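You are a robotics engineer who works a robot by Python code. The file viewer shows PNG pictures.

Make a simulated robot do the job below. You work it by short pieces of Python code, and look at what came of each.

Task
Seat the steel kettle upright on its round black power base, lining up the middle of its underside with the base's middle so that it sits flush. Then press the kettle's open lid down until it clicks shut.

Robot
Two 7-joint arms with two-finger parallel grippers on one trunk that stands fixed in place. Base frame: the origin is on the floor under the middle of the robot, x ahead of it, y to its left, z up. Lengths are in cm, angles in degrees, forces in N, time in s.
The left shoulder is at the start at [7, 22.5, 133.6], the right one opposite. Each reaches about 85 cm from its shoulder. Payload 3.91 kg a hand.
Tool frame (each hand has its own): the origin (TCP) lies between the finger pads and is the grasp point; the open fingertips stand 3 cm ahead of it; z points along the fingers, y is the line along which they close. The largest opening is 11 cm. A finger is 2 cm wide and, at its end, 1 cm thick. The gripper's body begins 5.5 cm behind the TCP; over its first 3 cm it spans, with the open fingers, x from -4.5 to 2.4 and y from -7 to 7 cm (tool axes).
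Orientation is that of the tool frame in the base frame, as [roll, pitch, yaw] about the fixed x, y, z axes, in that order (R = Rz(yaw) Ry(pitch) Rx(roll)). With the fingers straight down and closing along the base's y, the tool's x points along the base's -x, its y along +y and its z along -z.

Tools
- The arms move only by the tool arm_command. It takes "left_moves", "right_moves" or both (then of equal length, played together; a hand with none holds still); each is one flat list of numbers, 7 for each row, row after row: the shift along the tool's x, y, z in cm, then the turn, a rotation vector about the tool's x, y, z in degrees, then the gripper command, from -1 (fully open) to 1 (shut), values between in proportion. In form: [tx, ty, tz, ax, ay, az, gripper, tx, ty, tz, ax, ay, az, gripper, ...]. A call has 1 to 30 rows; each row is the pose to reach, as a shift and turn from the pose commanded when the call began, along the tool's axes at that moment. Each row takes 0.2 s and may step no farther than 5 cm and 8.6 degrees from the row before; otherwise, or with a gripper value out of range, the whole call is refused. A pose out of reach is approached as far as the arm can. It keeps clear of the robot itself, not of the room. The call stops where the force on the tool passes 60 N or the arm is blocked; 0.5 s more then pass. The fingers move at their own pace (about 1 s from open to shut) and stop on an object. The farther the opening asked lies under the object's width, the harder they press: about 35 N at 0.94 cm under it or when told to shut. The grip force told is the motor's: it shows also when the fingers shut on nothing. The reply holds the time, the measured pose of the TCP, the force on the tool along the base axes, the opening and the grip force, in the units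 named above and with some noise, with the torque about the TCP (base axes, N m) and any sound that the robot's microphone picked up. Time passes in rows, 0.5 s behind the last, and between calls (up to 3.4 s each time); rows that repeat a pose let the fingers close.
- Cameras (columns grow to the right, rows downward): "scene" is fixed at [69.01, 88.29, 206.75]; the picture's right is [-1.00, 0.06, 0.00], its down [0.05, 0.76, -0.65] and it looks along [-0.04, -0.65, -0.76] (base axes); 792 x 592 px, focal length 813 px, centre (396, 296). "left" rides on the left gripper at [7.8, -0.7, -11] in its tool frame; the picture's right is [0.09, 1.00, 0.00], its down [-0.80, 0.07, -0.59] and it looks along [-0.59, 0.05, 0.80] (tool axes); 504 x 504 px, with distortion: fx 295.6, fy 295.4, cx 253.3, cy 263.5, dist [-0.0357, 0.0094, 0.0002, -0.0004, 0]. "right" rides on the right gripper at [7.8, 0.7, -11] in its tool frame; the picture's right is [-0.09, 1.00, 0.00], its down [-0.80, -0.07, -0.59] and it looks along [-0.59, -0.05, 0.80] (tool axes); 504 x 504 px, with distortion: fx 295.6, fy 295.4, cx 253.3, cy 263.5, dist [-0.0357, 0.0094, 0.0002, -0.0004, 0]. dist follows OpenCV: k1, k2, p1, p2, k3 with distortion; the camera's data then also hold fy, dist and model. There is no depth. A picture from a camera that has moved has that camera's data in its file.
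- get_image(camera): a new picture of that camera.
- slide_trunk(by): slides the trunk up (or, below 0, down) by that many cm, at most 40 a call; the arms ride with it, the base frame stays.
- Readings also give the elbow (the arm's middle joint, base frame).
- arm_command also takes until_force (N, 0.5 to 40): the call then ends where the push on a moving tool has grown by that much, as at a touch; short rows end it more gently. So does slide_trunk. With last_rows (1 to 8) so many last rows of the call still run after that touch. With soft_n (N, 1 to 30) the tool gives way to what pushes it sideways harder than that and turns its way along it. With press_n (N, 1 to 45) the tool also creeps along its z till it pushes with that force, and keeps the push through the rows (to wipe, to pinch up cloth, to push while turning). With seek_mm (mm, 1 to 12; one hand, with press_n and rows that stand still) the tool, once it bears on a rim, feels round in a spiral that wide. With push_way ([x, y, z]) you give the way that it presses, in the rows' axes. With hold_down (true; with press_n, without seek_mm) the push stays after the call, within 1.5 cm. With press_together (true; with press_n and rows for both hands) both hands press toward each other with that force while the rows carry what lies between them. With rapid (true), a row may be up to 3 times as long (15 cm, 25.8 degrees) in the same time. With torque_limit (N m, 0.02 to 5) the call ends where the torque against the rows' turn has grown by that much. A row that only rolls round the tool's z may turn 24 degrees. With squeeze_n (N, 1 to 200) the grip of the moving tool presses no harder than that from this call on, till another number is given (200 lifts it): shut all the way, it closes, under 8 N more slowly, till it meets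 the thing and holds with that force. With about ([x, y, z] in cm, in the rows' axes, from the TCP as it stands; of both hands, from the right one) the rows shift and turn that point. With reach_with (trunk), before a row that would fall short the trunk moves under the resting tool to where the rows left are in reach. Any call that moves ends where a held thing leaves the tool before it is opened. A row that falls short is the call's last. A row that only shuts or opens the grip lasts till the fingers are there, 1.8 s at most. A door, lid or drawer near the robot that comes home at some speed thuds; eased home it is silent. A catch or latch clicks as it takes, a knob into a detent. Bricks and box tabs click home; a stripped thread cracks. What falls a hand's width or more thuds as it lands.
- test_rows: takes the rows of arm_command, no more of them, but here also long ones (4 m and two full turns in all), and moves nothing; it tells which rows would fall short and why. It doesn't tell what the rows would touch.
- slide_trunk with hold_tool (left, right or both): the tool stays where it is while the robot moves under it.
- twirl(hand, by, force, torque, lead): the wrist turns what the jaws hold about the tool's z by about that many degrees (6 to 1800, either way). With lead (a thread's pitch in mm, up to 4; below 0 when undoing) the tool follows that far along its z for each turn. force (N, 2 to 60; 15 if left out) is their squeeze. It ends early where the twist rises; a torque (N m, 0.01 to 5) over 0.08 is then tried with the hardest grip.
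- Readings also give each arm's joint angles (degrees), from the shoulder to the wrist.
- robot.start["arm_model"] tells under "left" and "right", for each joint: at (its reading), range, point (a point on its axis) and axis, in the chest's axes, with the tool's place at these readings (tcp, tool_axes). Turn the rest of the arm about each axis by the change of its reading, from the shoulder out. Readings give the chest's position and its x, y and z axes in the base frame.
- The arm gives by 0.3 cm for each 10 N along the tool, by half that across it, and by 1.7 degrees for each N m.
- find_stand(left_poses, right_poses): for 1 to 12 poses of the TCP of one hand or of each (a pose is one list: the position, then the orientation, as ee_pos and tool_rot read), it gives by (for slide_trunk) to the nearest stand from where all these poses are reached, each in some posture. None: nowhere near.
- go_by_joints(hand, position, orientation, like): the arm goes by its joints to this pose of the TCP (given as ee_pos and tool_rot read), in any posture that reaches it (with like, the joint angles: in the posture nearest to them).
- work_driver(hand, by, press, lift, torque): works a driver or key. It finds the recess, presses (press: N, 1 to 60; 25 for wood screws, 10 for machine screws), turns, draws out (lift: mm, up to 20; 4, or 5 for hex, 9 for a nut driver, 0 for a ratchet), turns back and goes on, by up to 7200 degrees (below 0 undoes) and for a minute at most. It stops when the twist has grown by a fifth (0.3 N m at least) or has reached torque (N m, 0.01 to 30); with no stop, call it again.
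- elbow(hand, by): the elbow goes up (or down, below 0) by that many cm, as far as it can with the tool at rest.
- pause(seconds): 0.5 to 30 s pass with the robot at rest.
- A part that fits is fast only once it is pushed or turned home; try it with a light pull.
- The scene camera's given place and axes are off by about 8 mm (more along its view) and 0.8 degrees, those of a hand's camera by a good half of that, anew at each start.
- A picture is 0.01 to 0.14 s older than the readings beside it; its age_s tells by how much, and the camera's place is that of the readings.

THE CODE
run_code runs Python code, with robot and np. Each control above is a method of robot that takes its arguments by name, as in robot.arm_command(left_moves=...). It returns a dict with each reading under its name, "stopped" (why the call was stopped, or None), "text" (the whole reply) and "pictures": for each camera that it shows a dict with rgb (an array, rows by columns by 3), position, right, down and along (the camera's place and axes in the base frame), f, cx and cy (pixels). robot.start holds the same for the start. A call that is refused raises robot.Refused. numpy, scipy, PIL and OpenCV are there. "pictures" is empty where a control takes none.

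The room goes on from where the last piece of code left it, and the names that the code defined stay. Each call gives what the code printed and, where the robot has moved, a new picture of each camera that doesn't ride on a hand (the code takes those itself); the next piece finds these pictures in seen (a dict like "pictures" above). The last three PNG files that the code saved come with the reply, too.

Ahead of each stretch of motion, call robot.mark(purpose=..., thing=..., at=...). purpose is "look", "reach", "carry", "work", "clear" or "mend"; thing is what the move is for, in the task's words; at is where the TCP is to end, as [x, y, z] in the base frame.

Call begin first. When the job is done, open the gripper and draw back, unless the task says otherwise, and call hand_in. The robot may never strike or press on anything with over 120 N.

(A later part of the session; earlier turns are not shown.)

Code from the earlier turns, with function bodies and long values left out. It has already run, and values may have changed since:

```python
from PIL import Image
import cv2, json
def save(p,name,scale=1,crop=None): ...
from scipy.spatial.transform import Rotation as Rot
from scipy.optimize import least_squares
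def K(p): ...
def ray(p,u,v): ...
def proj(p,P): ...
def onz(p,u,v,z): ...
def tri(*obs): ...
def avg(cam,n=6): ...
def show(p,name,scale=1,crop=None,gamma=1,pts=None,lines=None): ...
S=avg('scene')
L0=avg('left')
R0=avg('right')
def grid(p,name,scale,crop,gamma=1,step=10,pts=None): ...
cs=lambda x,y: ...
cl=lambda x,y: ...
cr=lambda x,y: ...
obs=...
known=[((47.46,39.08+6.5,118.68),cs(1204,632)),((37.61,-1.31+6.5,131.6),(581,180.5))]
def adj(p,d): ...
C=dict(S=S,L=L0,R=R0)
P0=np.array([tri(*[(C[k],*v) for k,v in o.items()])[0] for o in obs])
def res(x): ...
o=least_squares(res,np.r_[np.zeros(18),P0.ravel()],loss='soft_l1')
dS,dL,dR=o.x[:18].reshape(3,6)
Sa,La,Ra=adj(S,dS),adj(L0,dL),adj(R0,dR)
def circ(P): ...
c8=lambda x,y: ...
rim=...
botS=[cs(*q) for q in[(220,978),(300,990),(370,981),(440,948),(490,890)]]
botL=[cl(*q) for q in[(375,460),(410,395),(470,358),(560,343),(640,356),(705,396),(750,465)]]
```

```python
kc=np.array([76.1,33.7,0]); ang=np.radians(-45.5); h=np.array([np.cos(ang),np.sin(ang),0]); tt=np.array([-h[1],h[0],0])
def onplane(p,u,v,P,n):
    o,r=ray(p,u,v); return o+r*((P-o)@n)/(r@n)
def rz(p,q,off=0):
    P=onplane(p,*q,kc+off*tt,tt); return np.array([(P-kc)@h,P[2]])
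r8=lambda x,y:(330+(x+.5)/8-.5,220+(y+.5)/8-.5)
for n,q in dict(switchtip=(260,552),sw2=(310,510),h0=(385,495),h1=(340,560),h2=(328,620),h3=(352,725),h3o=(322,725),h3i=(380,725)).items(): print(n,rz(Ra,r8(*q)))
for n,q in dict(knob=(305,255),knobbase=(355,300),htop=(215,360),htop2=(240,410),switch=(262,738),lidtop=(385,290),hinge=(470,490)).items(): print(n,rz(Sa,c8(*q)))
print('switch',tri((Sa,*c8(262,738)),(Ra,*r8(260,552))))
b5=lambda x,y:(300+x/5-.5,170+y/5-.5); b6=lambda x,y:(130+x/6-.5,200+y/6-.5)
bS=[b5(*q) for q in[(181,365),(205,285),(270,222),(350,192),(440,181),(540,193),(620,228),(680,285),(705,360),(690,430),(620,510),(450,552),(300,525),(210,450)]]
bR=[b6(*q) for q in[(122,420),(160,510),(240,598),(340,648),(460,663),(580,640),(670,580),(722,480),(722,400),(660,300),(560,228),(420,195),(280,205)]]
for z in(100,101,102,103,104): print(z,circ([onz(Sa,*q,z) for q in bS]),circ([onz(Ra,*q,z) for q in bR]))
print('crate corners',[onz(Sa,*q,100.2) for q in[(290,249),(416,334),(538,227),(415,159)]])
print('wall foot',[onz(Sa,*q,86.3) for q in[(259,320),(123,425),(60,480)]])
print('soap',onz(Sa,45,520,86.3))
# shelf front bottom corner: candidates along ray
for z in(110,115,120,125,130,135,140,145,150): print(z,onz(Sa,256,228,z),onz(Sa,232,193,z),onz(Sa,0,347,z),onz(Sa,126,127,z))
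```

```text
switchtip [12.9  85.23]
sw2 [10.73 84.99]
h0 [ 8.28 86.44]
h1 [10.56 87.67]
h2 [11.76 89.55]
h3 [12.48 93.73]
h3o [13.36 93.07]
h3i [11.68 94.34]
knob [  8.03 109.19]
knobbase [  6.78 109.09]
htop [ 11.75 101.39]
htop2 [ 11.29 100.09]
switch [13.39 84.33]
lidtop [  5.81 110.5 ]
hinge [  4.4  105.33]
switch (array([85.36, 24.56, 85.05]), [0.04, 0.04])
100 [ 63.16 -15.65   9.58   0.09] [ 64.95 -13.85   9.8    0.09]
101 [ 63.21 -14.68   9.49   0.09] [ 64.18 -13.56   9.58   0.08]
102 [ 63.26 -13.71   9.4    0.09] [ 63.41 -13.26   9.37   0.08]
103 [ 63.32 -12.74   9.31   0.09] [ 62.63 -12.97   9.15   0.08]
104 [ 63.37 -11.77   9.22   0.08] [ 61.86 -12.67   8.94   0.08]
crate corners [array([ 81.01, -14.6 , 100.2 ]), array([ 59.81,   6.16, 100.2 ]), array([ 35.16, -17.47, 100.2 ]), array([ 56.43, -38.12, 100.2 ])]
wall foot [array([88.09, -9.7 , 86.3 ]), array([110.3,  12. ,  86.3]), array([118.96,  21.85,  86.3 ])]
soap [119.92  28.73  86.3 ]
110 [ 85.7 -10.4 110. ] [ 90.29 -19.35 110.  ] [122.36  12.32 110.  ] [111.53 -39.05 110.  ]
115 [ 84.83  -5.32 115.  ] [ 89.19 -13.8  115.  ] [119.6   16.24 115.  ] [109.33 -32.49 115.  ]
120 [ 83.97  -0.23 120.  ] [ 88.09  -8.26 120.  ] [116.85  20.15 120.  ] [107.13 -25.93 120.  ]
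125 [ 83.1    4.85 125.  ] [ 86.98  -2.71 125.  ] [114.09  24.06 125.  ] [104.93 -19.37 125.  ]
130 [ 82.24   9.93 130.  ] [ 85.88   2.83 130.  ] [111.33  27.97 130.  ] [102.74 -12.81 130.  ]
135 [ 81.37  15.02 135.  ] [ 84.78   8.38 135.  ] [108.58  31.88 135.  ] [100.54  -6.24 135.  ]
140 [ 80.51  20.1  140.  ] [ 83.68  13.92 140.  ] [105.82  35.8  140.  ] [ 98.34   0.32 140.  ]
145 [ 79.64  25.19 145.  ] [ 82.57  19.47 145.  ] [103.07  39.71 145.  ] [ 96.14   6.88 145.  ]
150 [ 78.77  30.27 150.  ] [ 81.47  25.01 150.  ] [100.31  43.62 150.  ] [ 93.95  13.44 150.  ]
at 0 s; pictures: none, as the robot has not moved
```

```python
AM=robot.start['arm_model']
def fk(q,hand='left',chest=(0.48,0.17,133.56),CA=np.array(robot.start['chest axes']).T):
    m=AM[hand];R=np.eye(3);t=np.zeros(3);pts=[]
    for i in range(7):
        p=np.array(m['point'][i]);a=np.array(m['axis'][i]);pts.append(R@p+t)
        Ri=Rot.from_rotvec(a/np.linalg.norm(a)*np.radians(q[i]-m['at'][i])).as_matrix()
        t=R@(p-Ri@p)+t;R=R@Ri
    return CA@(R@m['tcp']+t)+chest,CA@R@np.array(m['tool_axes']).T,np.array(pts)@CA.T+chest
def Rtool(yaw,pitch,roll=0):
    # fingers toward yaw, pitched down; camera (+x) on top when roll=0
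    y,p=np.radians([yaw,pitch]);z=np.array([np.cos(y)*np.cos(p),np.sin(y)*np.cos(p),-np.sin(p)])
    x=np.array([np.cos(y)*np.sin(p),np.sin(y)*np.sin(p),np.cos(p)])
    return np.c_[x,np.cross(z,x),z]@Rot.from_euler('z',roll,degrees=True).as_matrix()
rpy=lambda R:Rot.from_matrix(R).as_euler('xyz',degrees=True)
rng=np.array(AM['left']['range'])
def ik(P,R,q0,cz=133.56,hand='left',w=0.002):
    def f(q):
        p,r,_=fk(q,hand,(0.48,0.17,cz));return np.r_[p-P,np.degrees(Rot.from_matrix(r@R.T).as_rotvec())*.5,w*(q-q0)]
    o=least_squares(f,np.clip(q0,rng[:,0]+1,rng[:,1]-1),bounds=(rng[:,0],rng[:,1]));return o.x,np.linalg.norm(o.fun[:6])
q0=np.array(robot.start['left_joint angles']);print(fk(q0)[:2])
for z in(84,86,88,90,92): 
    P=onz(Sa,*c8(770,725),z);print('inside disc',z,np.linalg.norm(P[:2]-kc[:2]))
H=kc+12.5*h+[0,0,96]
rs=np.random.RandomState(0)
for yaw,pit in((44,15),(40,20),(36,25),(36,35),(40,30)):
    R=Rtool(yaw,pit);P=H-1.2*R[:,2]
    print(yaw,pit,robot.find_stand(left_poses=[list(P)+list(rpy(R))])['text'])
    for cz in(105,112,120):
        sol=[ik(P,R,rs.uniform(rng[:,0],rng[:,1]),cz,w=1e-4) for _ in range(6)]
        sol.sort(key=lambda s:s[1]);print('  ',cz,[(s[0].round(0).tolist(),round(s[1],2)) for s in sol[:3]])
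```

```text
(array([ 47.01,  38.83, 121.82]), array([[-1.,  0.,  0.],
       [ 0.,  1.,  0.],
       [-0.,  0., -1.]]))
inside disc 84 9.419903345135426
inside disc 86 8.401588279882498
inside disc 88 7.390249978378973
inside disc 90 6.389202327873787
inside disc 92 5.404166962205297
44 15 by: None
   105 [([86.0, 5.0, -81.0, 27.0, -15.0, -66.0, -81.0], np.float64(0.0)), ([79.0, 2.0, -66.0, 25.0, 20.0, -64.0, -119.0], np.float64(0.0)), ([89.0, -17.0, 77.0, 11.0, 34.0, 41.0, 122.0], np.float64(0.0))]
   112 [([79.0, 1.0, -82.0, 20.0, -4.0, -62.0, -85.0], np.float64(0.0)), ([78.0, 1.0, -80.0, 20.0, 0.0, -62.0, -90.0], np.float64(0.0)), ([83.0, -4.0, -91.0, 11.0, -20.0, -56.0, -67.0], np.float64(0.0))]
   120 [([74.0, -13.0, 94.0, 7.0, 0.0, 47.0, 99.0], np.float64(1.19)), ([74.0, -13.0, 94.0, 7.0, 0.0, 47.0, 99.0], np.float64(1.19)), ([74.0, -13.0, 94.0, 7.0, 0.0, 47.0, 99.0], np.float64(1.19))]
40 20 by: None
   105 [([78.0, -7.0, -37.0, 18.0, 42.0, -48.0, -156.0], np.float64(0.0)), ([99.0, -20.0, 147.0, 29.0, -29.0, 31.0, 42.0], np.float64(0.0)), ([87.0, -13.0, 147.0, 2.0, -38.0, 40.0, 30.0], np.float64(0.45))]
   112 [([89.0, -23.0, 124.0, 29.0, -13.0, 34.0, 68.0], np.float64(0.0)), ([83.0, -23.0, 85.0, 26.0, 23.0, 33.0, 110.0], np.float64(0.0)), ([82.0, -19.0, 74.0, 19.0, 33.0, 31.0, 123.0], np.float64(0.0))]
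   120 [([76.0, -12.0, 101.0, 7.0, 0.0, 43.0, 92.0], np.float64(0.18)), ([76.0, -12.0, 101.0, 7.0, 0.0, 43.0, 92.0], np.float64(0.18)), ([76.0, -12.0, 101.0, 7.0, -0.0, 43.0, 92.0], np.float64(0.18))]
36 25 by: None
   105 [([81.0, 11.0, -62.0, 38.0, -14.0, -65.0, -98.0], np.float64(0.0)), ([104.0, -23.0, 138.0, 38.0, -10.0, 31.0, 55.0], np.float64(0.0)), ([94.0, -11.0, 61.0, 2.0, 50.0, 19.0, 137.0], np.float64(0.0))]
   112 [([77.0, 11.0, -68.0, 35.0, -11.0, -61.0, -93.0], np.float64(0.0)), ([72.0, 8.0, -58.0, 36.0, 8.0, -61.0, -115.0], np.float64(0.0)), ([86.0, 7.0, -86.0, 27.0, -33.0, -51.0, -64.0], np.float64(0.0))]
   120 [([78.0, -16.0, 86.0, 16.0, 21.0, 31.0, 111.0], np.float64(0.0)), ([75.0, -10.0, 137.0, 2.0, -25.0, 36.0, 50.0], np.float64(0.0)), ([79.0, -9.0, 84.0, 2.0, 25.0, 36.0, 116.0], np.float64(0.0))]
36 35 by: None
   105 [([82.0, 5.0, -46.0, 28.0, -9.0, -67.0, -115.0], np.float64(0.0)), ([90.0, -10.0, -19.0, 2.0, 34.0, -49.0, -162.0], np.float64(0.0)), ([89.0, 4.0, -57.0, 19.0, -29.0, -60.0, -92.0], np.float64(0.0))]
   112 [([77.0, 5.0, -50.0, 28.0, -6.0, -62.0, -111.0], np.float64(0.0)), ([78.0, 6.0, -53.0, 27.0, -12.0, -62.0, -105.0], np.float64(0.0)), ([83.0, -12.0, 10.0, 7.0, 50.0, -26.0, 172.0], np.float64(1.18))]
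   120 [([78.0, -3.0, -58.0, 6.0, -7.0, -48.0, -102.0], np.float64(0.0)), ([82.0, -10.0, 121.0, 8.0, 7.0, 42.0, 78.0], np.float64(0.0)), ([78.0, -2.0, -58.0, 8.0, -7.0, -49.0, -102.0], np.float64(0.0))]
40 30 by: None
   105 [([83.0, 5.0, -54.0, 27.0, -7.0, -67.0, -108.0], np.float64(0.0)), ([81.0, 4.0, -51.0, 28.0, 1.0, -68.0, -117.0], np.float64(0.0)), ([94.0, -4.0, -72.0, 5.0, -32.0, -52.0, -79.0], np.float64(0.0))]
   112 [([79.0, 4.0, -59.0, 24.0, -7.0, -62.0, -102.0], np.float64(0.0)), ([82.0, -13.0, 13.0, 7.0, 53.0, -17.0, 172.0], np.float64(1.74)), ([82.0, -13.0, 13.0, 7.0, 53.0, -17.0, 172.0], np.float64(1.74))]
   120 [([76.0, -4.0, -62.0, 7.0, 0.0, -51.0, -101.0], np.float64(0.37)), ([76.0, -4.0, -62.0, 7.0, 0.0, -51.0, -101.0], np.float64(0.37)), ([76.0, -4.0, -62.0, 7.0, 0.0, -51.0, -101.0], np.float64(0.37))]
at 0 s; pictures: scene
```

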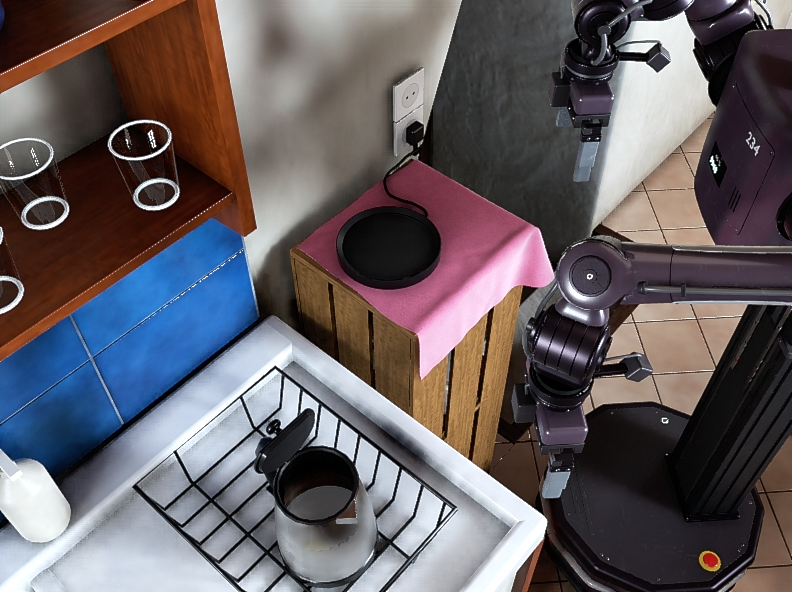

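```python
Pc=np.array(robot.start['left_ee_pos']);Rc=Rot.from_euler('xyz',robot.start['left_tool_rot'],degrees=True).as_matrix()
def row(P,R,g,P0=None,R0_=None):
    P0=Pc if P0 is None else P0;R0_=Rc if R0_ is None else R0_
    return [float(v) for v in list(R0_.T@(np.array(P)-P0))+list(np.degrees(Rot.from_matrix(R0_.T@R).as_rotvec()))+[g]]
for yaw,pit,roll in((44,15,0),(36,25,0),(30,20,0),(25,20,0),(15,20,0),(0,20,0),(36,20,180),(25,20,180)):
    R=Rtool(yaw,pit,roll);P=H-1.5*R[:,2]
    print(yaw,pit,roll,robot.find_stand(left_poses=[list(P)+list(rpy(R))])['text'],'|',robot.test_rows(left_moves=row(P,R,-1))['text'])
for yaw in(44,35):
    R=Rtool(yaw,0,90);P=kc+9.8*h+[0,0,101]-1.5*R[:,2]
    print('top',yaw,R[:,0],robot.find_stand(left_poses=[list(P)+list(rpy(R))])['text'],'|',robot.test_rows(left_moves=row(P,R,-1))['text'])
for pit in(75,65,55,45):
  for roll in(0,180):
    R=Rtool(0,pit,roll);P=np.array([76,40,100.5])
    print('rim',pit,roll,robot.find_stand(left_poses=[list(P)+list(rpy(R))])['text'],'|',robot.test_rows(left_moves=row(P,R,-1))['text'])
```

```text
44 15 0 by: None | left hand would fall short: row 1 (row 1: joint 2, 5 at its end (1 is at the shoulder); short by 38.4 cm and 119.0 degrees; the last pose is in reach with the trunk moved by -20.0 cm; with reach_with the robot looks for a place from which the rows are in reach)
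36 25 0 by: None | left hand would fall short: row 1 (row 1: joint 2, 5 at its end (1 is at the shoulder); short by 36.7 cm and 117.0 degrees; the last pose is in reach with the trunk moved by -10.0 cm; with reach_with the robot looks for a place from which the rows are in reach)
30 20 0 by: -30.0 | left hand would fall short: row 1 (row 1: joint 2, 5 at its end (1 is at the shoulder); short by 36.6 cm and 123.0 degrees; the last pose is in reach with the trunk moved by -10.0 cm; with reach_with the robot looks for a place from which the rows are in reach)
25 20 0 by: -30.0 | left hand would fall short: row 1 (row 1: joint 2, 5 at its end (1 is at the shoulder); short by 35.9 cm and 124.0 degrees; the last pose is in reach with the trunk moved by -5.0 cm; with reach_with the robot looks for a place from which the rows are in reach)
15 20 0 by: -30.0 | left hand would fall short: row 1 (row 1: joint 2, 5 at its end (1 is at the shoulder); short by 34.5 cm and 124.0 degrees; the last pose is in reach with the trunk moved by -15.0 cm; with reach_with the robot looks for a place from which the rows are in reach)
0 20 0 by: -30.0 | left hand would fall short: row 1 (row 1: joint 1, 7 at its end (1 is at the shoulder); short by 30.0 cm and 116.0 degrees; another posture of the arm reaches the last pose; with reach_with the robot looks for a place from which the rows are in reach)
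36 20 180 by: None | left hand would fall short: row 1 (row 1: joint 1, 2 at its end (1 is at the shoulder); short by 21.6 cm and 36.0 degrees; the last pose is in reach with the trunk moved by -10.0 cm; with reach_with the robot looks for a place from which the rows are in reach)
25 20 180 by: -30.0 | left hand would fall short: row 1 (row 1: joint 1, 2 at its end (1 is at the shoulder); short by 19.7 cm and 32.0 degrees; the last pose is in reach with the trunk moved by -5.0 cm; with reach_with the robot looks for a place from which the rows are in reach)
top 44 [ 0.69 -0.72  0.  ] by: -30.0 | left hand would fall short: row 1 (row 1: joint 1, 7 at its end (1 is at the shoulder); short by 21.9 cm and 76.0 degrees; the last pose is in reach with the trunk moved by -10.0 cm; with reach_with the robot looks for a place from which the rows are in reach)
top 35 [ 0.57 -0.82  0.  ] by: -30.0 | left hand would fall short: row 1 (row 1: joint 1, 7 at its end (1 is at the shoulder); short by 20.4 cm and 69.0 degrees; the last pose is in reach with the trunk moved by -5.0 cm; with reach_with the robot looks for a place from which the rows are in reach)
rim 75 0 by: None | left hand would fall short: row 1 (row 1: joint 1, 7 at its end (1 is at the shoulder); short by 22.4 cm and 113.0 degrees; the last pose is in reach with the trunk moved by -15.0 cm; with reach_with the robot looks for a place from which the rows are in reach)
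rim 75 180 by: None | left hand would fall short: row 1 (row 1: joint 1, 2 at its end (1 is at the shoulder); short by 14.0 cm and 6.0 degrees; the last pose is in reach with the trunk moved by -15.0 cm; with reach_with the robot looks for a place from which the rows are in reach)
rim 65 0 by: None | left hand would fall short: row 1 (row 1: joint 1, 7 at its end (1 is at the shoulder); short by 22.2 cm and 113.0 degrees; another posture of the arm reaches the last pose; with reach_with the robot looks for a place from which the rows are in reach)
rim 65 180 by: None | left hand would fall short: row 1 (row 1: joint 1, 2 at its end (1 is at the shoulder); short by 10.6 cm and 7.0 degrees; another posture of the arm reaches the last pose; with reach_with the robot looks for a place from which the rows are in reach)
rim 55 0 by: -10.0 | left hand would fall short: row 1 (row 1: joint 1, 7 at its end (1 is at the shoulder); short by 22.1 cm and 112.0 degrees; another posture of the arm reaches the last pose; with reach_with the robot looks for a place from which the rows are in reach)
rim 55 180 by: -10.0 | left hand would fall short: row 1 (row 1: joint 1, 2 at its end (1 is at the shoulder); short by 8.0 cm and 7.0 degrees; another posture of the arm reaches the last pose; with reach_with the robot looks for a place from which the rows are in reach)
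rim 45 0 by: -20.0 | left hand would fall short: row 1 (row 1: joint 1, 7 at its end (1 is at the shoulder); short by 21.9 cm and 111.0 degrees; another posture of the arm reaches the last pose; with reach_with the robot looks for a place from which the rows are in reach)
rim 45 180 by: -20.0 | left hand would fall short: row 1 (row 1: joint 1, 2 at its end (1 is at the shoulder); short by 6.5 cm and 8.0 degrees; another posture of the arm reaches the last pose; with reach_with the robot looks for a place from which the rows are in reach)
at 0 s; pictures: scene
```

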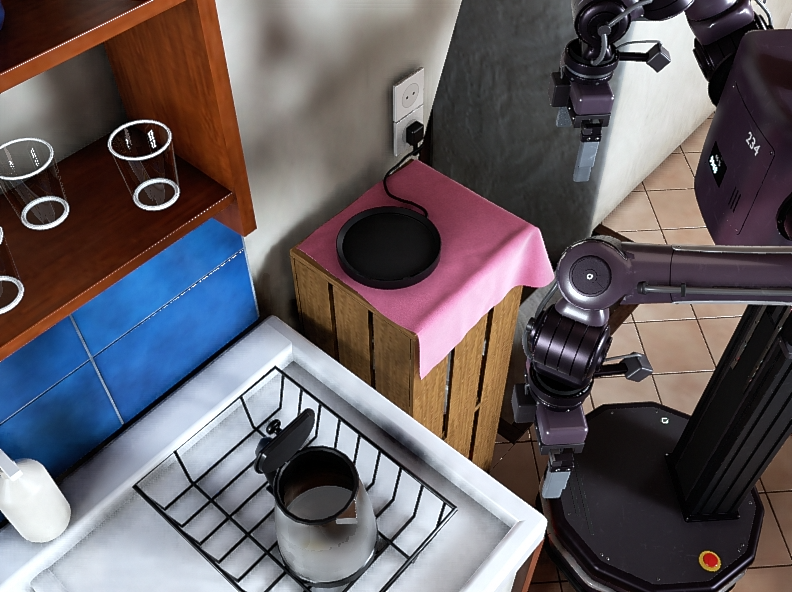

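```python
ht=lambda P:np.array([(np.array(P)-kc)@h,(np.array(P)-kc)@tt,P[2]])
for q in[(595,228),(715,115),(635,250),(513,443)]: P=onz(Sa,*q,0);print('S floor',q,P,ht(P))
for q in[(180,48),(128,0),(90,190),(0,135),(0,235),(85,195)]: P=onz(Ra,*q,0);print('R floor',q,P,ht(P))
print('socket',tri((Sa,414,132),(Ra,30,260)),ht(tri((Sa,414,132),(Ra,30,260))[0]))
for q in[(513,384),(516,422),(534,422),(637,366),(650,372),(527,335),(610,350)]: print('hand',q,Rc.T@(onplane(Sa,*q,Pc,np.array([0,1.,0]))-Pc))
# joint path
q=np.array([70,35,-60,80,0,-60,-90.])
for n,P,yaw,pit,cz in[('pre0',(68,23,131),35,30,133.56),('pre',(79.3,20,101),41,30,111.5),('g',H-1.2*Rtool(41,30)[:,2],41,30,111.5),('lift',H-1.2*Rtool(41,30)[:,2]+[0,0,11],41,30,111.5),('c1',(76,14,119),20,30,111.5),('c2',(68,-5,119),-10,30,111.5),('pl',(56,-23,114),-38,30,111.5),('lid',(56,-25,133),-38,45,111.5),('lid2',(62,-12,126),-30,60,111.5)]:
    q,e=ik(np.array(P,float),Rtool(yaw,pit),q,cz);pts=fk(q,'left',(0.48,.17,cz))[2];print(n,q.round(0),round(e,2),'elbow',pts[3],'w5',pts[4],'w6',pts[5])
Pr=np.array(robot.start['right_ee_pos']);Rr=Rot.from_euler('xyz',robot.start['right_tool_rot'],degrees=True).as_matrix()
for dy in(0,-30,-50): print(dy,robot.test_rows(right_moves=row((32,-36,136),Rot.from_euler('z',dy,degrees=True).as_matrix()@Rr,-1,Pr,Rr))['text'])
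q1,_=ik(np.array((68,23,131.)),Rtool(35,30),np.array([70,35,-60,80,0,-60,-90.]))
for s in np.linspace(0,1,9):
    p,r,pts=fk(q0+(q1-q0)*s);print(round(s,2),p,r[:,2],pts[3],pts[5])
```

```text
S floor (595, 228) [ -16.94 -114.89    0.  ] [  40.77 -170.51    0.  ]
S floor (715, 115) [ -81.17 -177.02    0.  ] [  40.06 -259.87    0.  ]
S floor (635, 250) [ -28.55 -103.25    0.  ] [  24.32 -170.63    0.  ]
S floor (513, 443) [ 26.43 -29.39   0.  ] [ 10.18 -79.65   0.  ]
R floor (180, 48) [ 26.64 -29.35   0.  ] [ 10.3  -79.47   0.  ]
R floor (128, 0) [ 10.17 -45.39   0.  ] [  10.2  -102.46    0.  ]
R floor (90, 190) [ 81.55 -90.02   0.  ] [ 92.06 -82.83   0.  ]
R floor (0, 135) [  50.94 -121.61    0.  ] [  93.14 -126.8     0.  ]
R floor (0, 235) [ 102.86 -154.14    0.  ] [ 152.73 -112.57    0.  ]
R floor (85, 195) [ 83.97 -93.81   0.  ] [ 96.46 -83.76   0.  ]
socket (array([ 56.34, -42.56, 103.44]), [0.03, 0.03]) [ 40.54 -67.54 103.44]
hand (513, 384) [ -5.16  -0.   -11.62]
hand (516, 422) [-3.9  -0.   -3.67]
hand (534, 422) [-1.76 -0.   -3.45]
hand (637, 366) [  8.05  -0.   -13.82]
hand (650, 372) [  9.78  -0.   -12.54]
hand (527, 335) [ -4.72  -0.   -20.32]
hand (610, 350) [  4.45  -0.   -17.01]
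pre0 [  60.   24.  -37.   92.  -10.  -99. -117.] 0.0 elbow [ 31.93  33.8  121.15] w5 [ 50.21  18.62 137.01] w6 [ 54.52  13.56 140.49]
pre [  73.   11.  -55.   51.   -1.  -82. -109.] 0.0 elbow [ 35.85  26.4  104.  ] w5 [ 60.65  13.09 108.97] w6 [ 66.88   9.2  110.49]
g [  78.    2.  -56.   23.    0.  -63. -109.] 0.0 elbow [ 36.65  21.98 106.53] w5 [ 64.47  15.44 105.95] w6 [ 71.65  13.3  106.09]
lift [  88.    2.  -51.   22.   -5.  -68. -113.] 0.0 elbow [ 37.07  21.82 111.61] w5 [ 64.62  15.69 116.1 ] w6 [ 71.66  13.3  117.09]
c1 [  79.    7.  -32.   64.  -19.  -87. -123.] 0.0 elbow [ 36.72  24.89 107.61] w5 [ 56.12  13.47 125.22] w6 [ 60.54   8.37 128.49]
c2 [  70.  -11.  -23.   76.  -30.  -86. -131.] 0.0 elbow [ 35.18  16.   103.24] w5 [ 49.93   3.95 124.54] w6 [ 51.79  -2.15 128.49]
pl [  65.  -23.  -29.   77.  -55.  -74. -113.] 0.0 elbow [ 32.36   9.84 101.43] w5 [ 44.62  -5.68 122.06] w6 [ 43.03 -12.87 123.49]
lid [ 153.  -23. -134.   42.  -19.   55.  -11.] 2.06 elbow [ 20.36   9.41 135.09] w5 [ 38.27 -11.05 143.88] w6 [ 44.65 -14.69 145.38]
lid2 [ 144.  -21. -147.   35.  -26.   71.  -20.] 0.0 elbow [ 24.71  10.56 132.71] w5 [ 46.51  -5.87 141.17] w6 [ 53.77  -7.24 142.45]
0 right hand would fall short: row 1 (row 1: joint 1, 5 at its end (1 is at the shoulder); short by 17.6 cm and 0.0 degrees; another posture of the arm reaches the last pose; with reach_with the robot looks for a place from which the rows are in reach)
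-30 right hand would fall short: row 1 (row 1: joint 1, 5 at its end (1 is at the shoulder); short by 17.6 cm and 15.0 degrees; another posture of the arm reaches the last pose; with reach_with the robot looks for a place from which the rows are in reach)
-50 right hand would fall short: row 1 (row 1: joint 5, 7 at its end (1 is at the shoulder); short by 34.1 cm and 49.0 degrees; another posture of the arm reaches the last pose; with reach_with the robot looks for a place from which the rows are in reach)
0.0 [ 47.01  38.83 121.82] [ 0.  0. -1.] [ 17.73  42.91 152.85] [ 46.96  38.82 140.82]
0.12 [ 50.62  46.61 122.59] [ 0.33  0.03 -0.94] [ 12.73  47.72 148.87] [ 44.27  45.97 140.49]
0.25 [ 53.71  52.47 122.47] [ 0.59  0.11 -0.8 ] [  9.51  50.95 142.89] [ 42.51  50.41 137.68]
0.38 [ 56.82  55.68 121.61] [ 0.74  0.21 -0.63] [  8.72  52.4  135.88] [ 42.71  51.62 133.67]
0.5 [ 60.35  55.62 120.6 ] [ 0.8   0.33 -0.5 ] [ 10.57  51.97 129.02] [ 45.1   49.38 130.07]
0.62 [ 64.18  51.95 120.39] [ 0.8   0.43 -0.42] [ 14.72  49.7  123.44] [ 48.99  43.84 128.42]
0.75 [ 67.59  44.8  121.89] [ 0.77  0.49 -0.41] [ 20.4   45.73 120.03] [ 52.99  35.47 129.69]
0.88 [ 69.33  34.78 125.54] [ 0.74  0.51 -0.45] [ 26.52  40.32 119.28] [ 55.36  25.05 133.99]
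1.0 [ 68.  23. 131.] [ 0.71  0.5  -0.5 ] [ 31.93  33.8  121.15] [ 54.52  13.56 140.49]
at 0 s; pictures: scene
```

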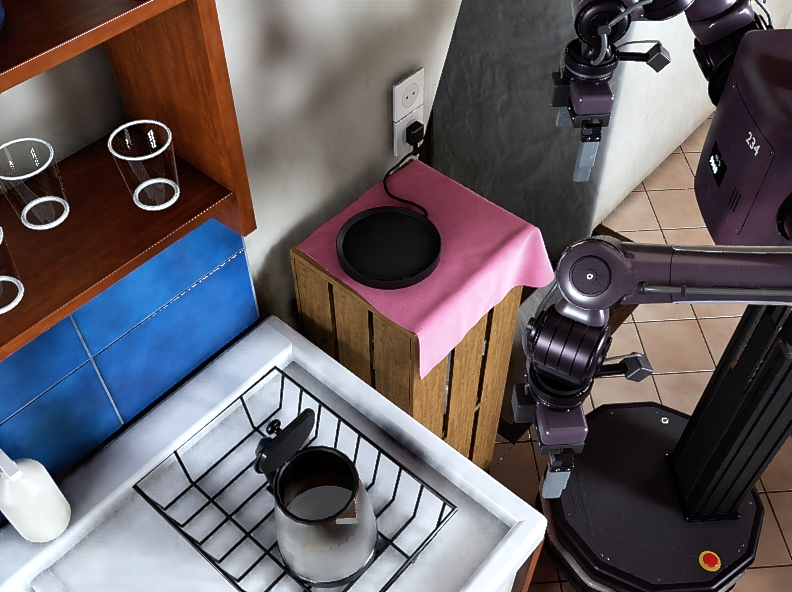

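```python
qr=np.array(robot.start['right_joint angles'])
for dq in([0,30,0,0,0,0,0],[0,20,0,-25,0,0,0],[0,25,0,-20,30,0,-10],[0,25,15,-10,20,0,-10]):
    p,r,pts=fk(qr+dq,'right');print(dq,p,rpy(r),r[:,2],pts[3],pts[5],robot.test_rows(right_moves=row(p,r,-1,Pr,Rr))['text'])
for P in((38,-36,134.6),(42,-36,136),(36,-36,128)):
  for dy in(0,20,-20):
    for pit in(0,-25):
      print(P,dy,pit,robot.test_rows(right_moves=row(P,Rot.from_euler('yz',[pit,dy],degrees=True).as_matrix()@Rr,-1,Pr,Rr))['text'][:120])
```

```text
[0, 30, 0, 0, 0, 0, 0] [ 41.55 -12.9  141.6 ] [155.04  -3.29 164.14] [ 0.07  0.42 -0.91] [ 19.7  -42.2  152.45] [ 40.3  -20.89 158.8 ] every row is in reach
[0, 20, 0, -25, 0, 0, 0] [ 49.01 -12.02 150.98] [144.03  -2.85 153.9 ] [ 0.22  0.55 -0.81] [ 21.36 -37.96 155.03] [ 44.79 -22.38 166.34] every row is in reach
[0, 25, 0, -20, 30, 0, -10] [ 50.64  -7.68 156.32] [130.11  22.63 176.87] [ 0.29  0.75 -0.59] [ 20.58 -40.15 153.82] [ 45.14 -21.93 167.62] every row is in reach
[0, 25, 15, -10, 20, 0, -10] [ 40.3   -2.79 156.92] [ 136.26   24.13 -171.16] [ 0.19  0.73 -0.66] [ 20.16 -40.11 154.12] [ 36.77 -16.63 169.44] every row is in reach
(38, -36, 134.6) 0 0 right hand would fall short: row 1 (row 1: joint 1, 5 at its end (1 is at the shoulder); short by 13.5 cm and 0.0 degree
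(38, -36, 134.6) 0 -25 right hand would fall short: row 1 (row 1: joint 1, 5 at its end (1 is at the shoulder); short by 14.1 cm and 10.0 degre
(38, -36, 134.6) 20 0 right hand would fall short: row 1 (row 1: joint 1, 5 at its end (1 is at the shoulder); short by 13.5 cm and 8.0 degree
(38, -36, 134.6) 20 -25 right hand would fall short: row 1 (row 1: joint 1, 5 at its end (1 is at the shoulder); short by 13.5 cm and 12.0 degre
(38, -36, 134.6) -20 0 right hand would fall short: row 1 (row 1: joint 1, 5 at its end (1 is at the shoulder); short by 13.5 cm and 8.0 degree
(38, -36, 134.6) -20 -25 right hand would fall short: row 1 (row 1: joint 1, 5 at its end (1 is at the shoulder); short by 14.6 cm and 13.0 degre
(42, -36, 136) 0 0 right hand would fall short: row 1 (row 1: joint 1, 5 at its end (1 is at the shoulder); short by 10.7 cm and 0.0 degree
(42, -36, 136) 0 -25 right hand would fall short: row 1 (row 1: joint 1, 5 at its end (1 is at the shoulder); short by 12.2 cm and 9.0 degree
(42, -36, 136) 20 0 right hand would fall short: row 1 (row 1: joint 1, 5 at its end (1 is at the shoulder); short by 10.7 cm and 6.0 degree
(42, -36, 136) 20 -25 right hand would fall short: row 1 (row 1: joint 1, 5 at its end (1 is at the shoulder); short by 11.3 cm and 10.0 degre
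(42, -36, 136) -20 0 right hand would fall short: row 1 (row 1: joint 1, 5 at its end (1 is at the shoulder); short by 10.7 cm and 6.0 degree
(42, -36, 136) -20 -25 right hand would fall short: row 1 (row 1: joint 1, 5 at its end (1 is at the shoulder); short by 12.6 cm and 11.0 degre
(36, -36, 128) 0 0 right hand would fall short: row 1 (row 1: joint 1, 5 at its end (1 is at the shoulder); short by 10.4 cm and 0.0 degree
(36, -36, 128) 0 -25 right hand would fall short: row 1 (row 1: joint 1, 5 at its end (1 is at the shoulder); short by 12.2 cm and 8.0 degree
(36, -36, 128) 20 0 right hand would fall short: row 1 (row 1: joint 1, 5 at its end (1 is at the shoulder); short by 10.4 cm and 6.0 degree
(36, -36, 128) 20 -25 right hand would fall short: row 1 (row 1: joint 1, 5 at its end (1 is at the shoulder); short by 12.1 cm and 11.0 degre
(36, -36, 128) -20 0 right hand would fall short: row 1 (row 1: joint 1, 5 at its end (1 is at the shoulder); short by 10.4 cm and 6.0 degree
(36, -36, 128) -20 -25 right hand would fall short: row 1 (row 1: joint 5, 7 at its end (1 is at the shoulder); short by 33.1 cm and 30.0 degre
at 0 s; pictures: scene
```

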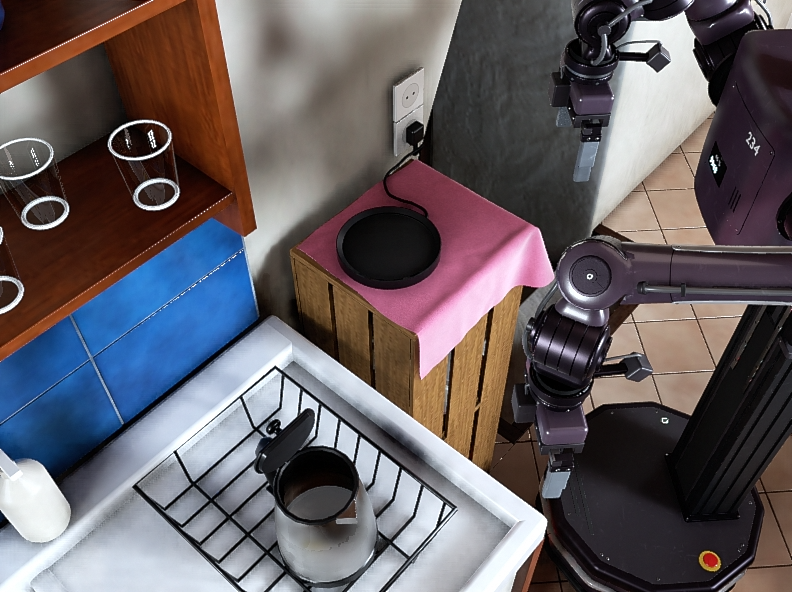

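```python
def f(q):
    p,r,pts=fk(q,'right',(0.48,.17,128.))
    cam=p+r@[7.8,.7,-11];al=r@np.array([-0.45,-0.05,0.89]);d=np.array([63.3,-13.3,104])-cam;d/=np.linalg.norm(d)
    A=np.vstack([pts[3:6],p,cam])
    return np.r_[(q-qr)*[.03,.03,.03,.03,.02,.02,.01],np.maximum(A[:,1]+35,0),np.maximum((A-kc)@h-25,0),(al-d)*10,max(p[0]-36,0)]
o=least_squares(f,np.clip(qr,rng[:,0]+7,rng[:,1]-7),bounds=(rng[:,0]+6,rng[:,1]-6))
p,r,pts=fk(o.x,'right');print(o.x,p,rpy(r),r[:,2],pts[3:6],(pts[3:6]-kc)@h,np.degrees(Rot.from_matrix(Rr.T@r).magnitude()))
print(robot.test_rows(right_moves=row(p,r,-1,Pr,Rr))['text'])
qpark,Ppark,Rpark=o.x,p,r
for s in np.linspace(0,1,5): print(fk(qr+(qpark-qr)*s,'right')[0])
```

```text
[127.43 111.16 -86.72 118.42 -78.    51.67 166.  ] [ 35.57 -34.69 133.49] [117.8  -12.44 144.95] [ 0.43  0.78 -0.46] [[ -0.18 -51.23 128.23]
 [ 21.54 -49.59 146.72]
 [ 27.48 -49.54 142.14]] [ 7.11 21.17 25.29] 74.8021337310333
right hand would fall short: row 1 (row 1: joint 5, 7 at its end (1 is at the shoulder); short by 32.7 cm and 73.0 degrees; another posture of the arm reaches the last pose; with reach_with the robot looks for a place from which the rows are in reach)
[ 37.09  -1.47 134.69]
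[ 39.17  -8.53 137.85]
[ 40.12 -17.18 138.57]
[ 39.09 -26.3  136.93]
[ 35.57 -34.69 133.49]
at 0 s; pictures: scene
```

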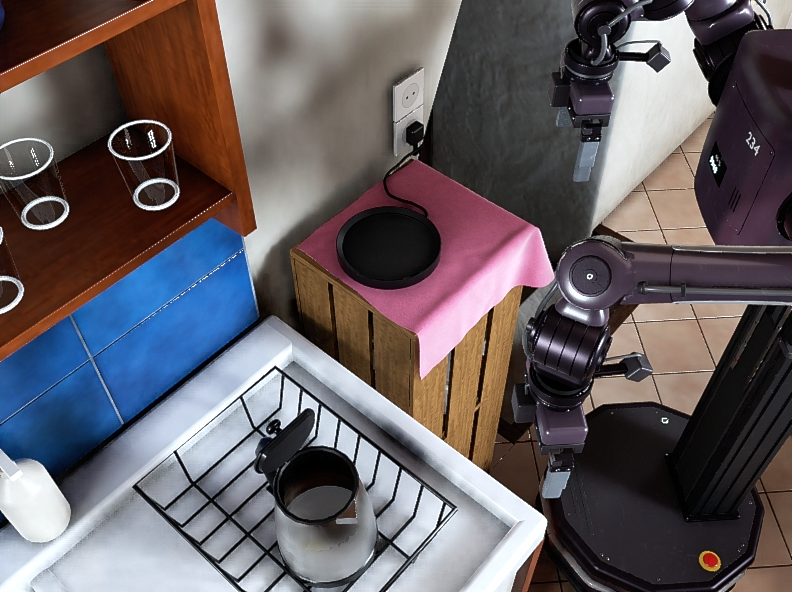

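```python
def st(r,hand='left'):
    global last
    last=r
    print(r['text'])
robot.mark(purpose='clear',thing='way to the power base',at=[float(v) for v in Ppark])
r=robot.go_by_joints(hand='right',position=[float(v) for v in Ppark],orientation=[float(v) for v in rpy(Rpark)],like=[float(v) for v in qpark]);st(r)
P1=np.array([66,23,130.]);R1=Rtool(35,30)
q1,e=ik(P1,R1,np.array([70,40,-65,90,0,-80,-85.]));print(q1,e,fk(q1)[2][3:6])
d=P1-Pc;d/=np.linalg.norm(d)
print([round(float(np.linalg.norm(np.cross(fk(q0+(q1-q0)*s)[0]-Pc,d))),1) for s in np.linspace(0,1,9)])
print([fk(q0+(q1-q0)*s)[0] for s in np.linspace(0,1,9)])
R1p=avg('right');show(R1p,'r.png',2,None,0.8)
```

```text
t: 4.6
left_ee_pos: [47.35, 38.86, 121.69]
left_tool_rot: [-180.0, -0.2, -180.0]
left_force: [-0.4, 0.1, -0.9]
left_moment: [0.0, -0.01, 0.0]
left_opening: 11.01
left_finger_force: 0.1
left_joint angles: [-24.5, 135.9, 19.4, 97.3, -70.2, 38.7, 122.3]
left_elbow: [17.72, 42.78, 152.93]
right_ee_pos: [35.64, -34.76, 133.69]
right_tool_rot: [117.7, -12.6, 145.2]
right_force: [-1.4, 0.2, 0.8]
right_moment: [-0.02, 0.0, -0.03]
right_opening: 10.99
right_finger_force: 0.0
right_joint angles: [109.4, 113.5, -74.2, 120.1, -68.4, 55.8, 168.8]
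right_elbow: [-2.78, -50.96, 130.92]
trunk travel left (down, up): [-83.1, 10.9]
chest position: [0.37, -0.01, 133.62]
chest axes: [[1.0, 0.0, -0.0026], [0.0, 1.0, 0.0005], [0.0026, -0.0005, 1.0]]
[  57.06   26.44  -36.86   97.39   -7.92 -101.07 -117.08] 0.0009209647147984742 [[ 30.87  34.75 120.03]
 [ 48.41  18.68 135.87]
 [ 52.52  13.56 139.49]]
[0.5, 7.5, 13.6, 17.7, 19.8, 19.4, 16.3, 9.9, 0.0]
[array([ 47.01,  38.83, 121.82]), array([ 50.51,  46.27, 122.21]), array([ 53.63,  51.68, 121.92]), array([ 56.75,  54.49, 121.16]), array([ 60.11,  54.21, 120.42]), array([ 63.54,  50.61, 120.44]), array([ 66.4 ,  43.78, 121.9 ]), array([ 67.62,  34.24, 125.18]), array([ 66.,  23., 130.])]
at 5 s; pictures: scene, r.png
```

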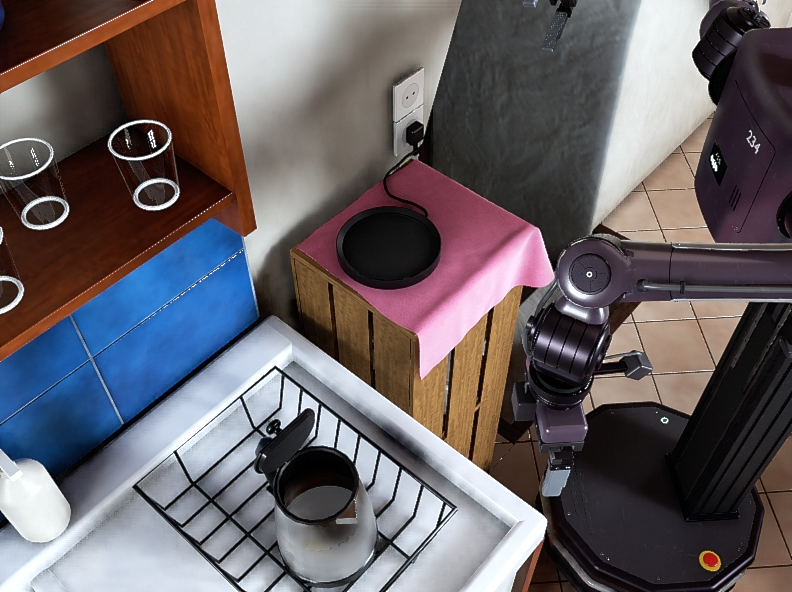

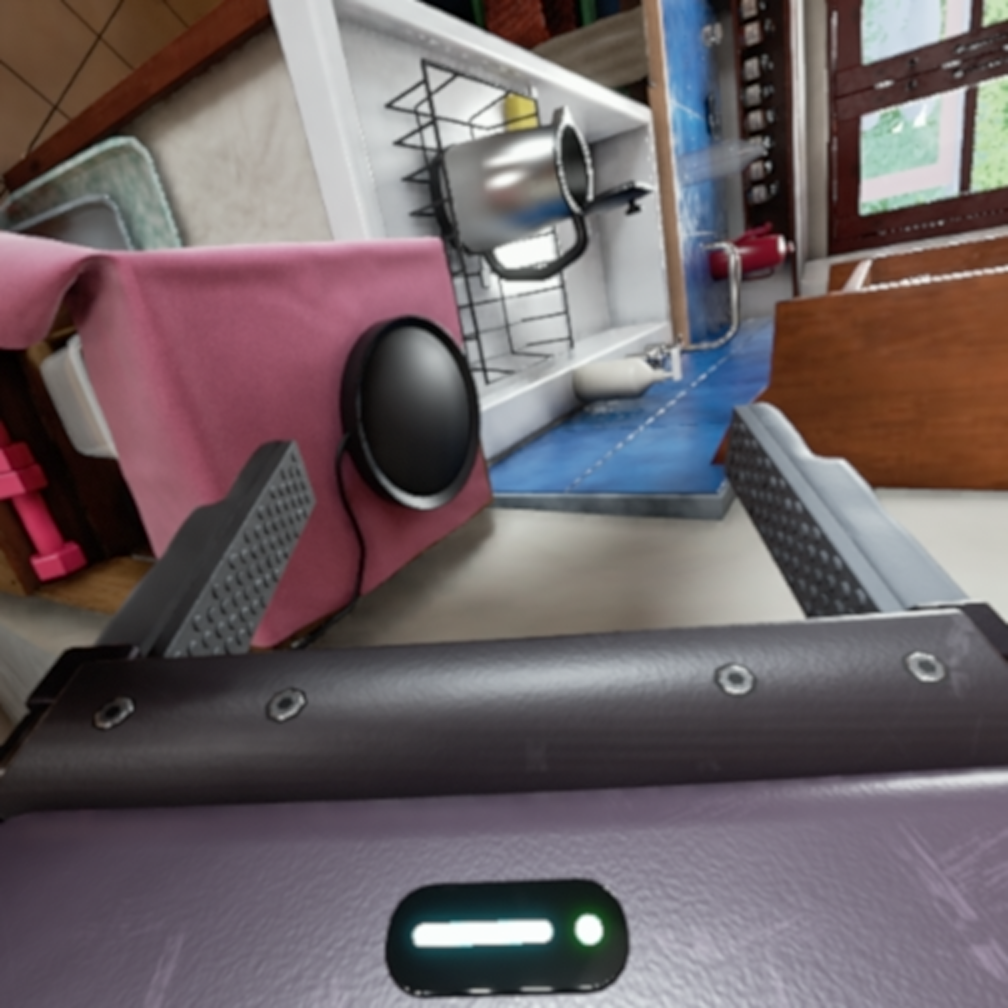

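```python
R1a=adj(R1p,dR)
def rect(p,name,O,a,b,ar,br,res=0.04,gamma=.7):
    A=np.arange(ar[0],ar[1],res);B=np.arange(br[1],br[0],-res)
    G=O+A[None,:,None]*a+B[:,None,None]*np.array(b)
    uv=proj(p,G.reshape(-1,3)).reshape(len(B),len(A),2).astype(np.float32)
    im=(np.clip(np.asarray(p['rgb'],float)/255,0,1)**gamma*255).astype(np.uint8)
    im=cv2.remap(im,uv[...,0],uv[...,1],cv2.INTER_CUBIC)
    for x in range(int(ar[0]),int(ar[1])+1,2):
        X=int((x-ar[0])/res);cv2.putText(im,str(x),(X-8,12),0,.45,(255,0,0),1)
        for y in range(int(br[0]),int(br[1])+1,2):
            Y=int((br[1]-y)/res);cv2.circle(im,(X,Y),1,(255,0,0),-1)
            if x==int(ar[0]): cv2.putText(im,str(y),(3,Y+4),0,.45,(255,0,0),1)
    Image.fromarray(im).save(name)
rect(R1a,'k.png',kc,h,[0,0,1],(-12,18),(80,118))
print('shelf corner',ht(tri((Sa,256,228),(R1a,388.5,150.5))[0]),tri((Sa,256,228),(R1a,388.5,150.5)))
th=np.radians(np.arange(0,360,10));ring=lambda c,r:np.array(c)+r*np.c_[np.cos(th),np.sin(th),0*th]
show(R1a,'r.png',8,(155,145,265,270),0.6,pts=ring((63.3,-13.3,102.3),9.35))
```

```text
shelf corner [ 21.07 -12.12 130.32] (array([ 82.23,  10.18, 130.32]), [0.07, 0.07])
at 5 s; pictures: k.png, r.png
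```

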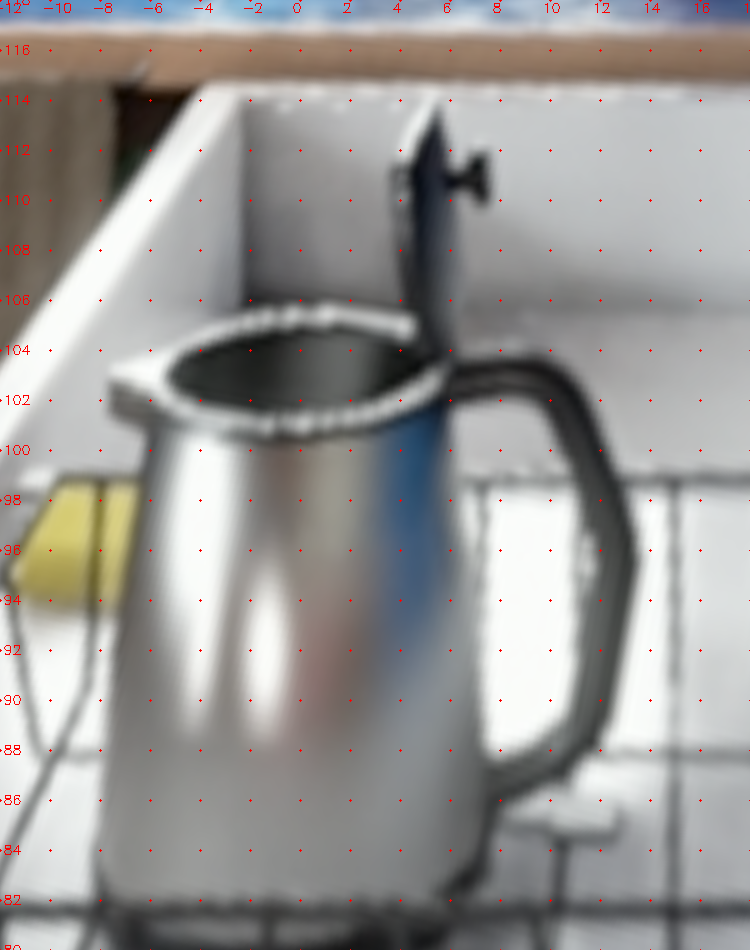

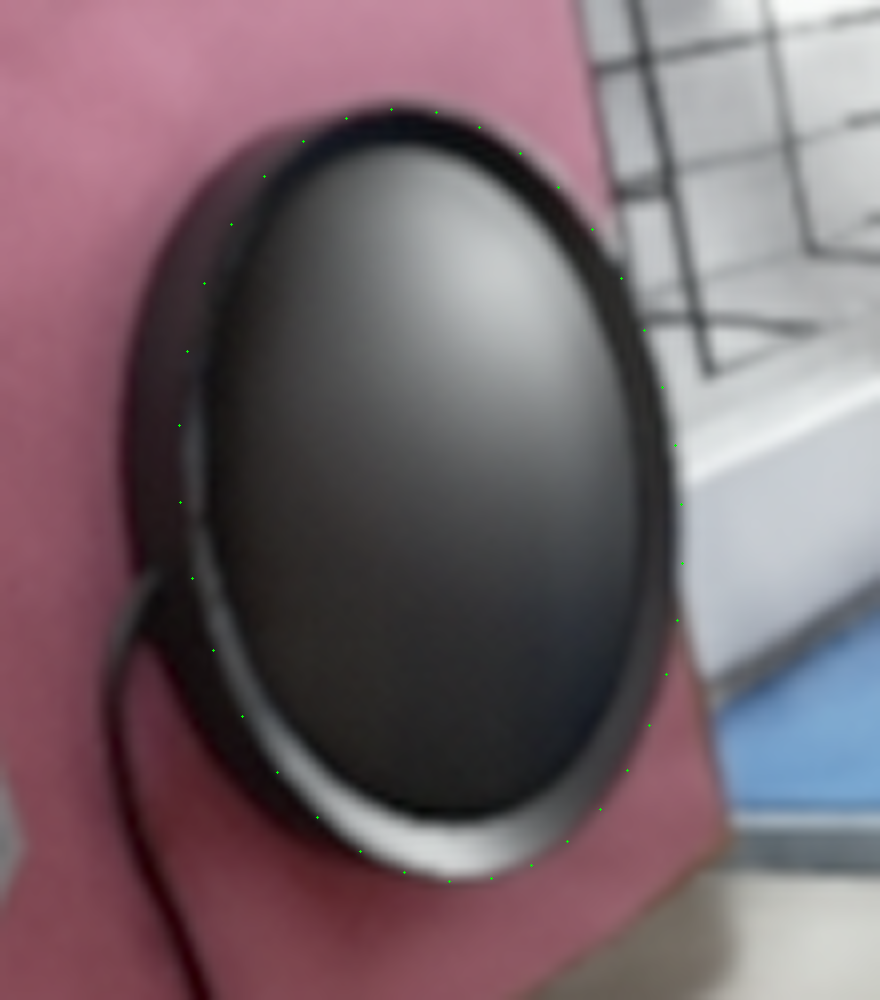

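```python
P1=np.array([66.5,23.5,130.]);R1=Rtool(32,30)
q1,e=ik(P1,R1,np.array([70,40,-65,90,0,-80,-85.]))
robot.mark(purpose='reach',thing='steel kettle',at=[float(v) for v in P1])
r=robot.go_by_joints(hand='left',position=[float(v) for v in P1],orientation=[float(v) for v in rpy(R1)],like=[float(v) for v in q1]);st(r)
L1=avg('left');show(L1,'l.png',2,None,0.8)
```

```text
t: 10.9
left_ee_pos: [66.4, 23.45, 130.1]
left_tool_rot: [-179.8, -60.3, 31.7]
left_force: [-0.3, -0.2, -0.1]
left_moment: [-0.01, -0.01, -0.01]
left_opening: 11.01
left_finger_force: 0.2
left_joint angles: [127.6, 25.4, -120.7, 89.3, -78.0, -26.7, 0.1]
left_elbow: [29.86, 33.77, 149.76]
right_ee_pos: [35.54, -34.74, 133.41]
right_tool_rot: [117.6, -12.5, 145.2]
right_force: [0.4, -0.3, -0.1]
right_moment: [-0.04, -0.01, -0.03]
right_opening: 10.99
right_finger_force: 0.1
right_joint angles: [109.4, 113.5, -74.0, 120.2, -68.5, 55.8, 169.0]
right_elbow: [-2.92, -50.78, 130.61]
trunk travel left (down, up): [-83.1, 10.9]
chest position: [0.38, -0.23, 133.45]
chest axes: [[1.0, 0.0, -0.0031], [0.0, 1.0, 0.0014], [0.0031, -0.0014, 1.0]]
at 11 s; pictures: scene, l.png
```

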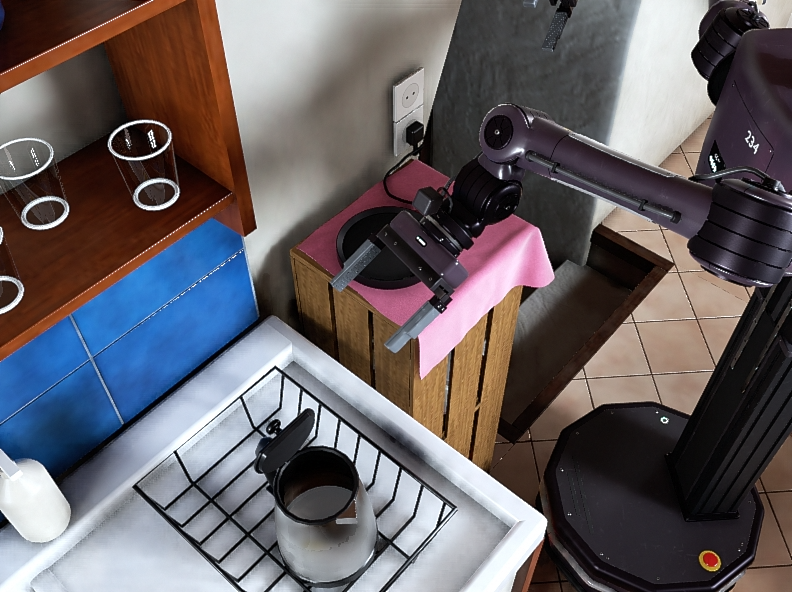

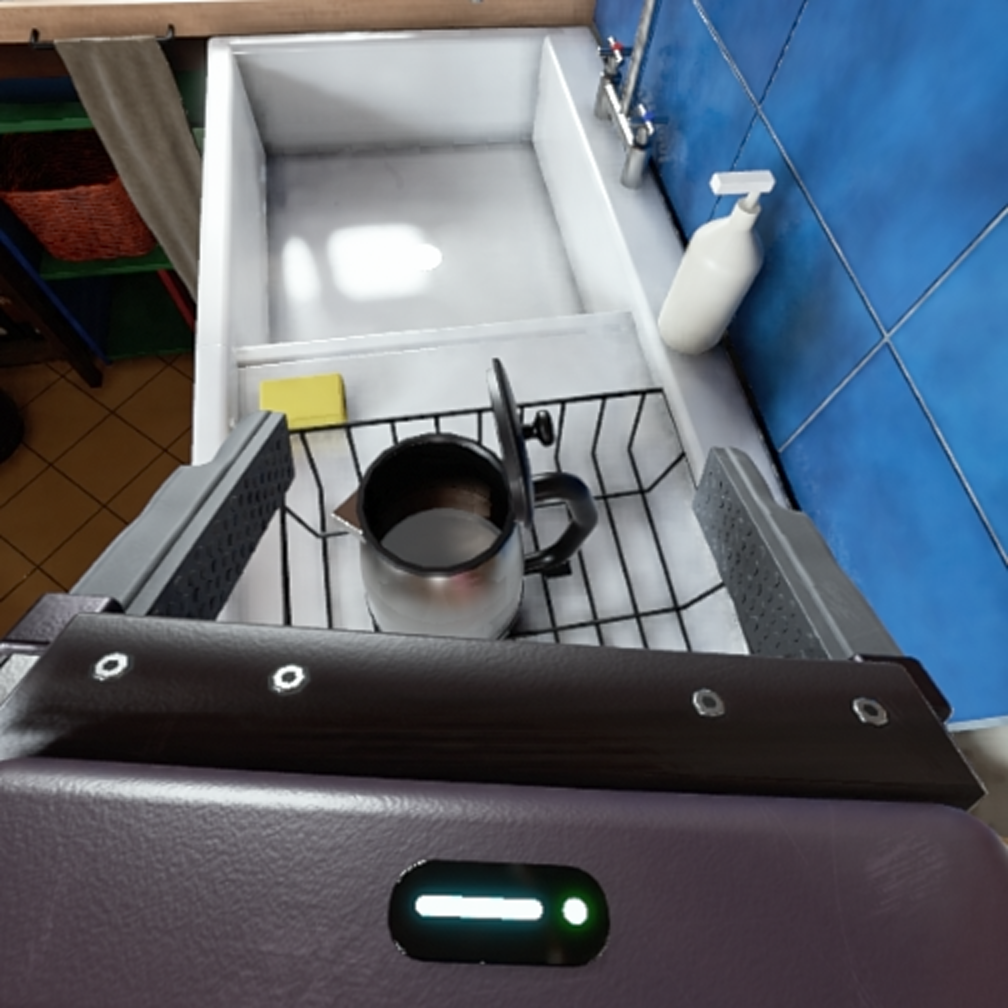

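```python
L1a=adj(L1,dL)
show(L1a,'l.png',7,(160,170,310,325),0.6,pts=np.vstack([ring((76.1,33.7,103.1),6.0),ring((76.1,33.7,83.8),7.85),[kc+a*h+[0,0,z] for a,z in[(6,102.7),(8,102.7),(10,102.5),(12.4,96),(11.5,89),(7.5,86.6)]]]))
rect(L1a,'k.png',kc+[0,0,102.8],h,tt,(-10,16),(-10,10),0.03,.5)
def cur(hand='left'):
    return np.array(last[hand+'_ee_pos']),Rot.from_euler('xyz',last[hand+'_tool_rot'],degrees=True).as_matrix()
Pc,Rc=cur()
Hl=kc+12.1*h+[0,0,93.5]
for dz in(18,22,26,30):
  for yaw,pit,roll in((40,30,6),(35,30,6),(40,22,6),(33,36,6)):
    R=Rtool(yaw,pit,roll);P=Hl-1.2*R[:,2]+[0,0,dz]
    print(dz,yaw,pit,robot.test_rows(left_moves=row(P-5*R[:,2],R,0)+row(P,R,0))['text'][:130])
  R=Rtool(42,0,90);P=kc+8*h+[0,0,102.7+dz]-1.5*R[:,2]
  print(dz,'top',robot.test_rows(left_moves=row(P-5*R[:,2],R,0)+row(P,R,0))['text'][:130])
```

```text
18 40 30 every row is in reach
18 35 30 every row is in reach
18 40 22 every row is in reach
18 33 36 every row is in reach
18 top every row is in reach
22 40 30 every row is in reach
22 35 30 every row is in reach
22 40 22 every row is in reach
22 33 36 every row is in reach
22 top every row is in reach
26 40 30 every row is in reach
26 35 30 every row is in reach
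26 40 22 every row is in reach
26 33 36 every row is in reach
26 top every row is in reach
30 40 30 every row is in reach
30 35 30 every row is in reach
30 40 22 every row is in reach
30 33 36 every row is in reach
30 top every row is in reach
at 11 s; pictures: scene, l.png, k.png
```

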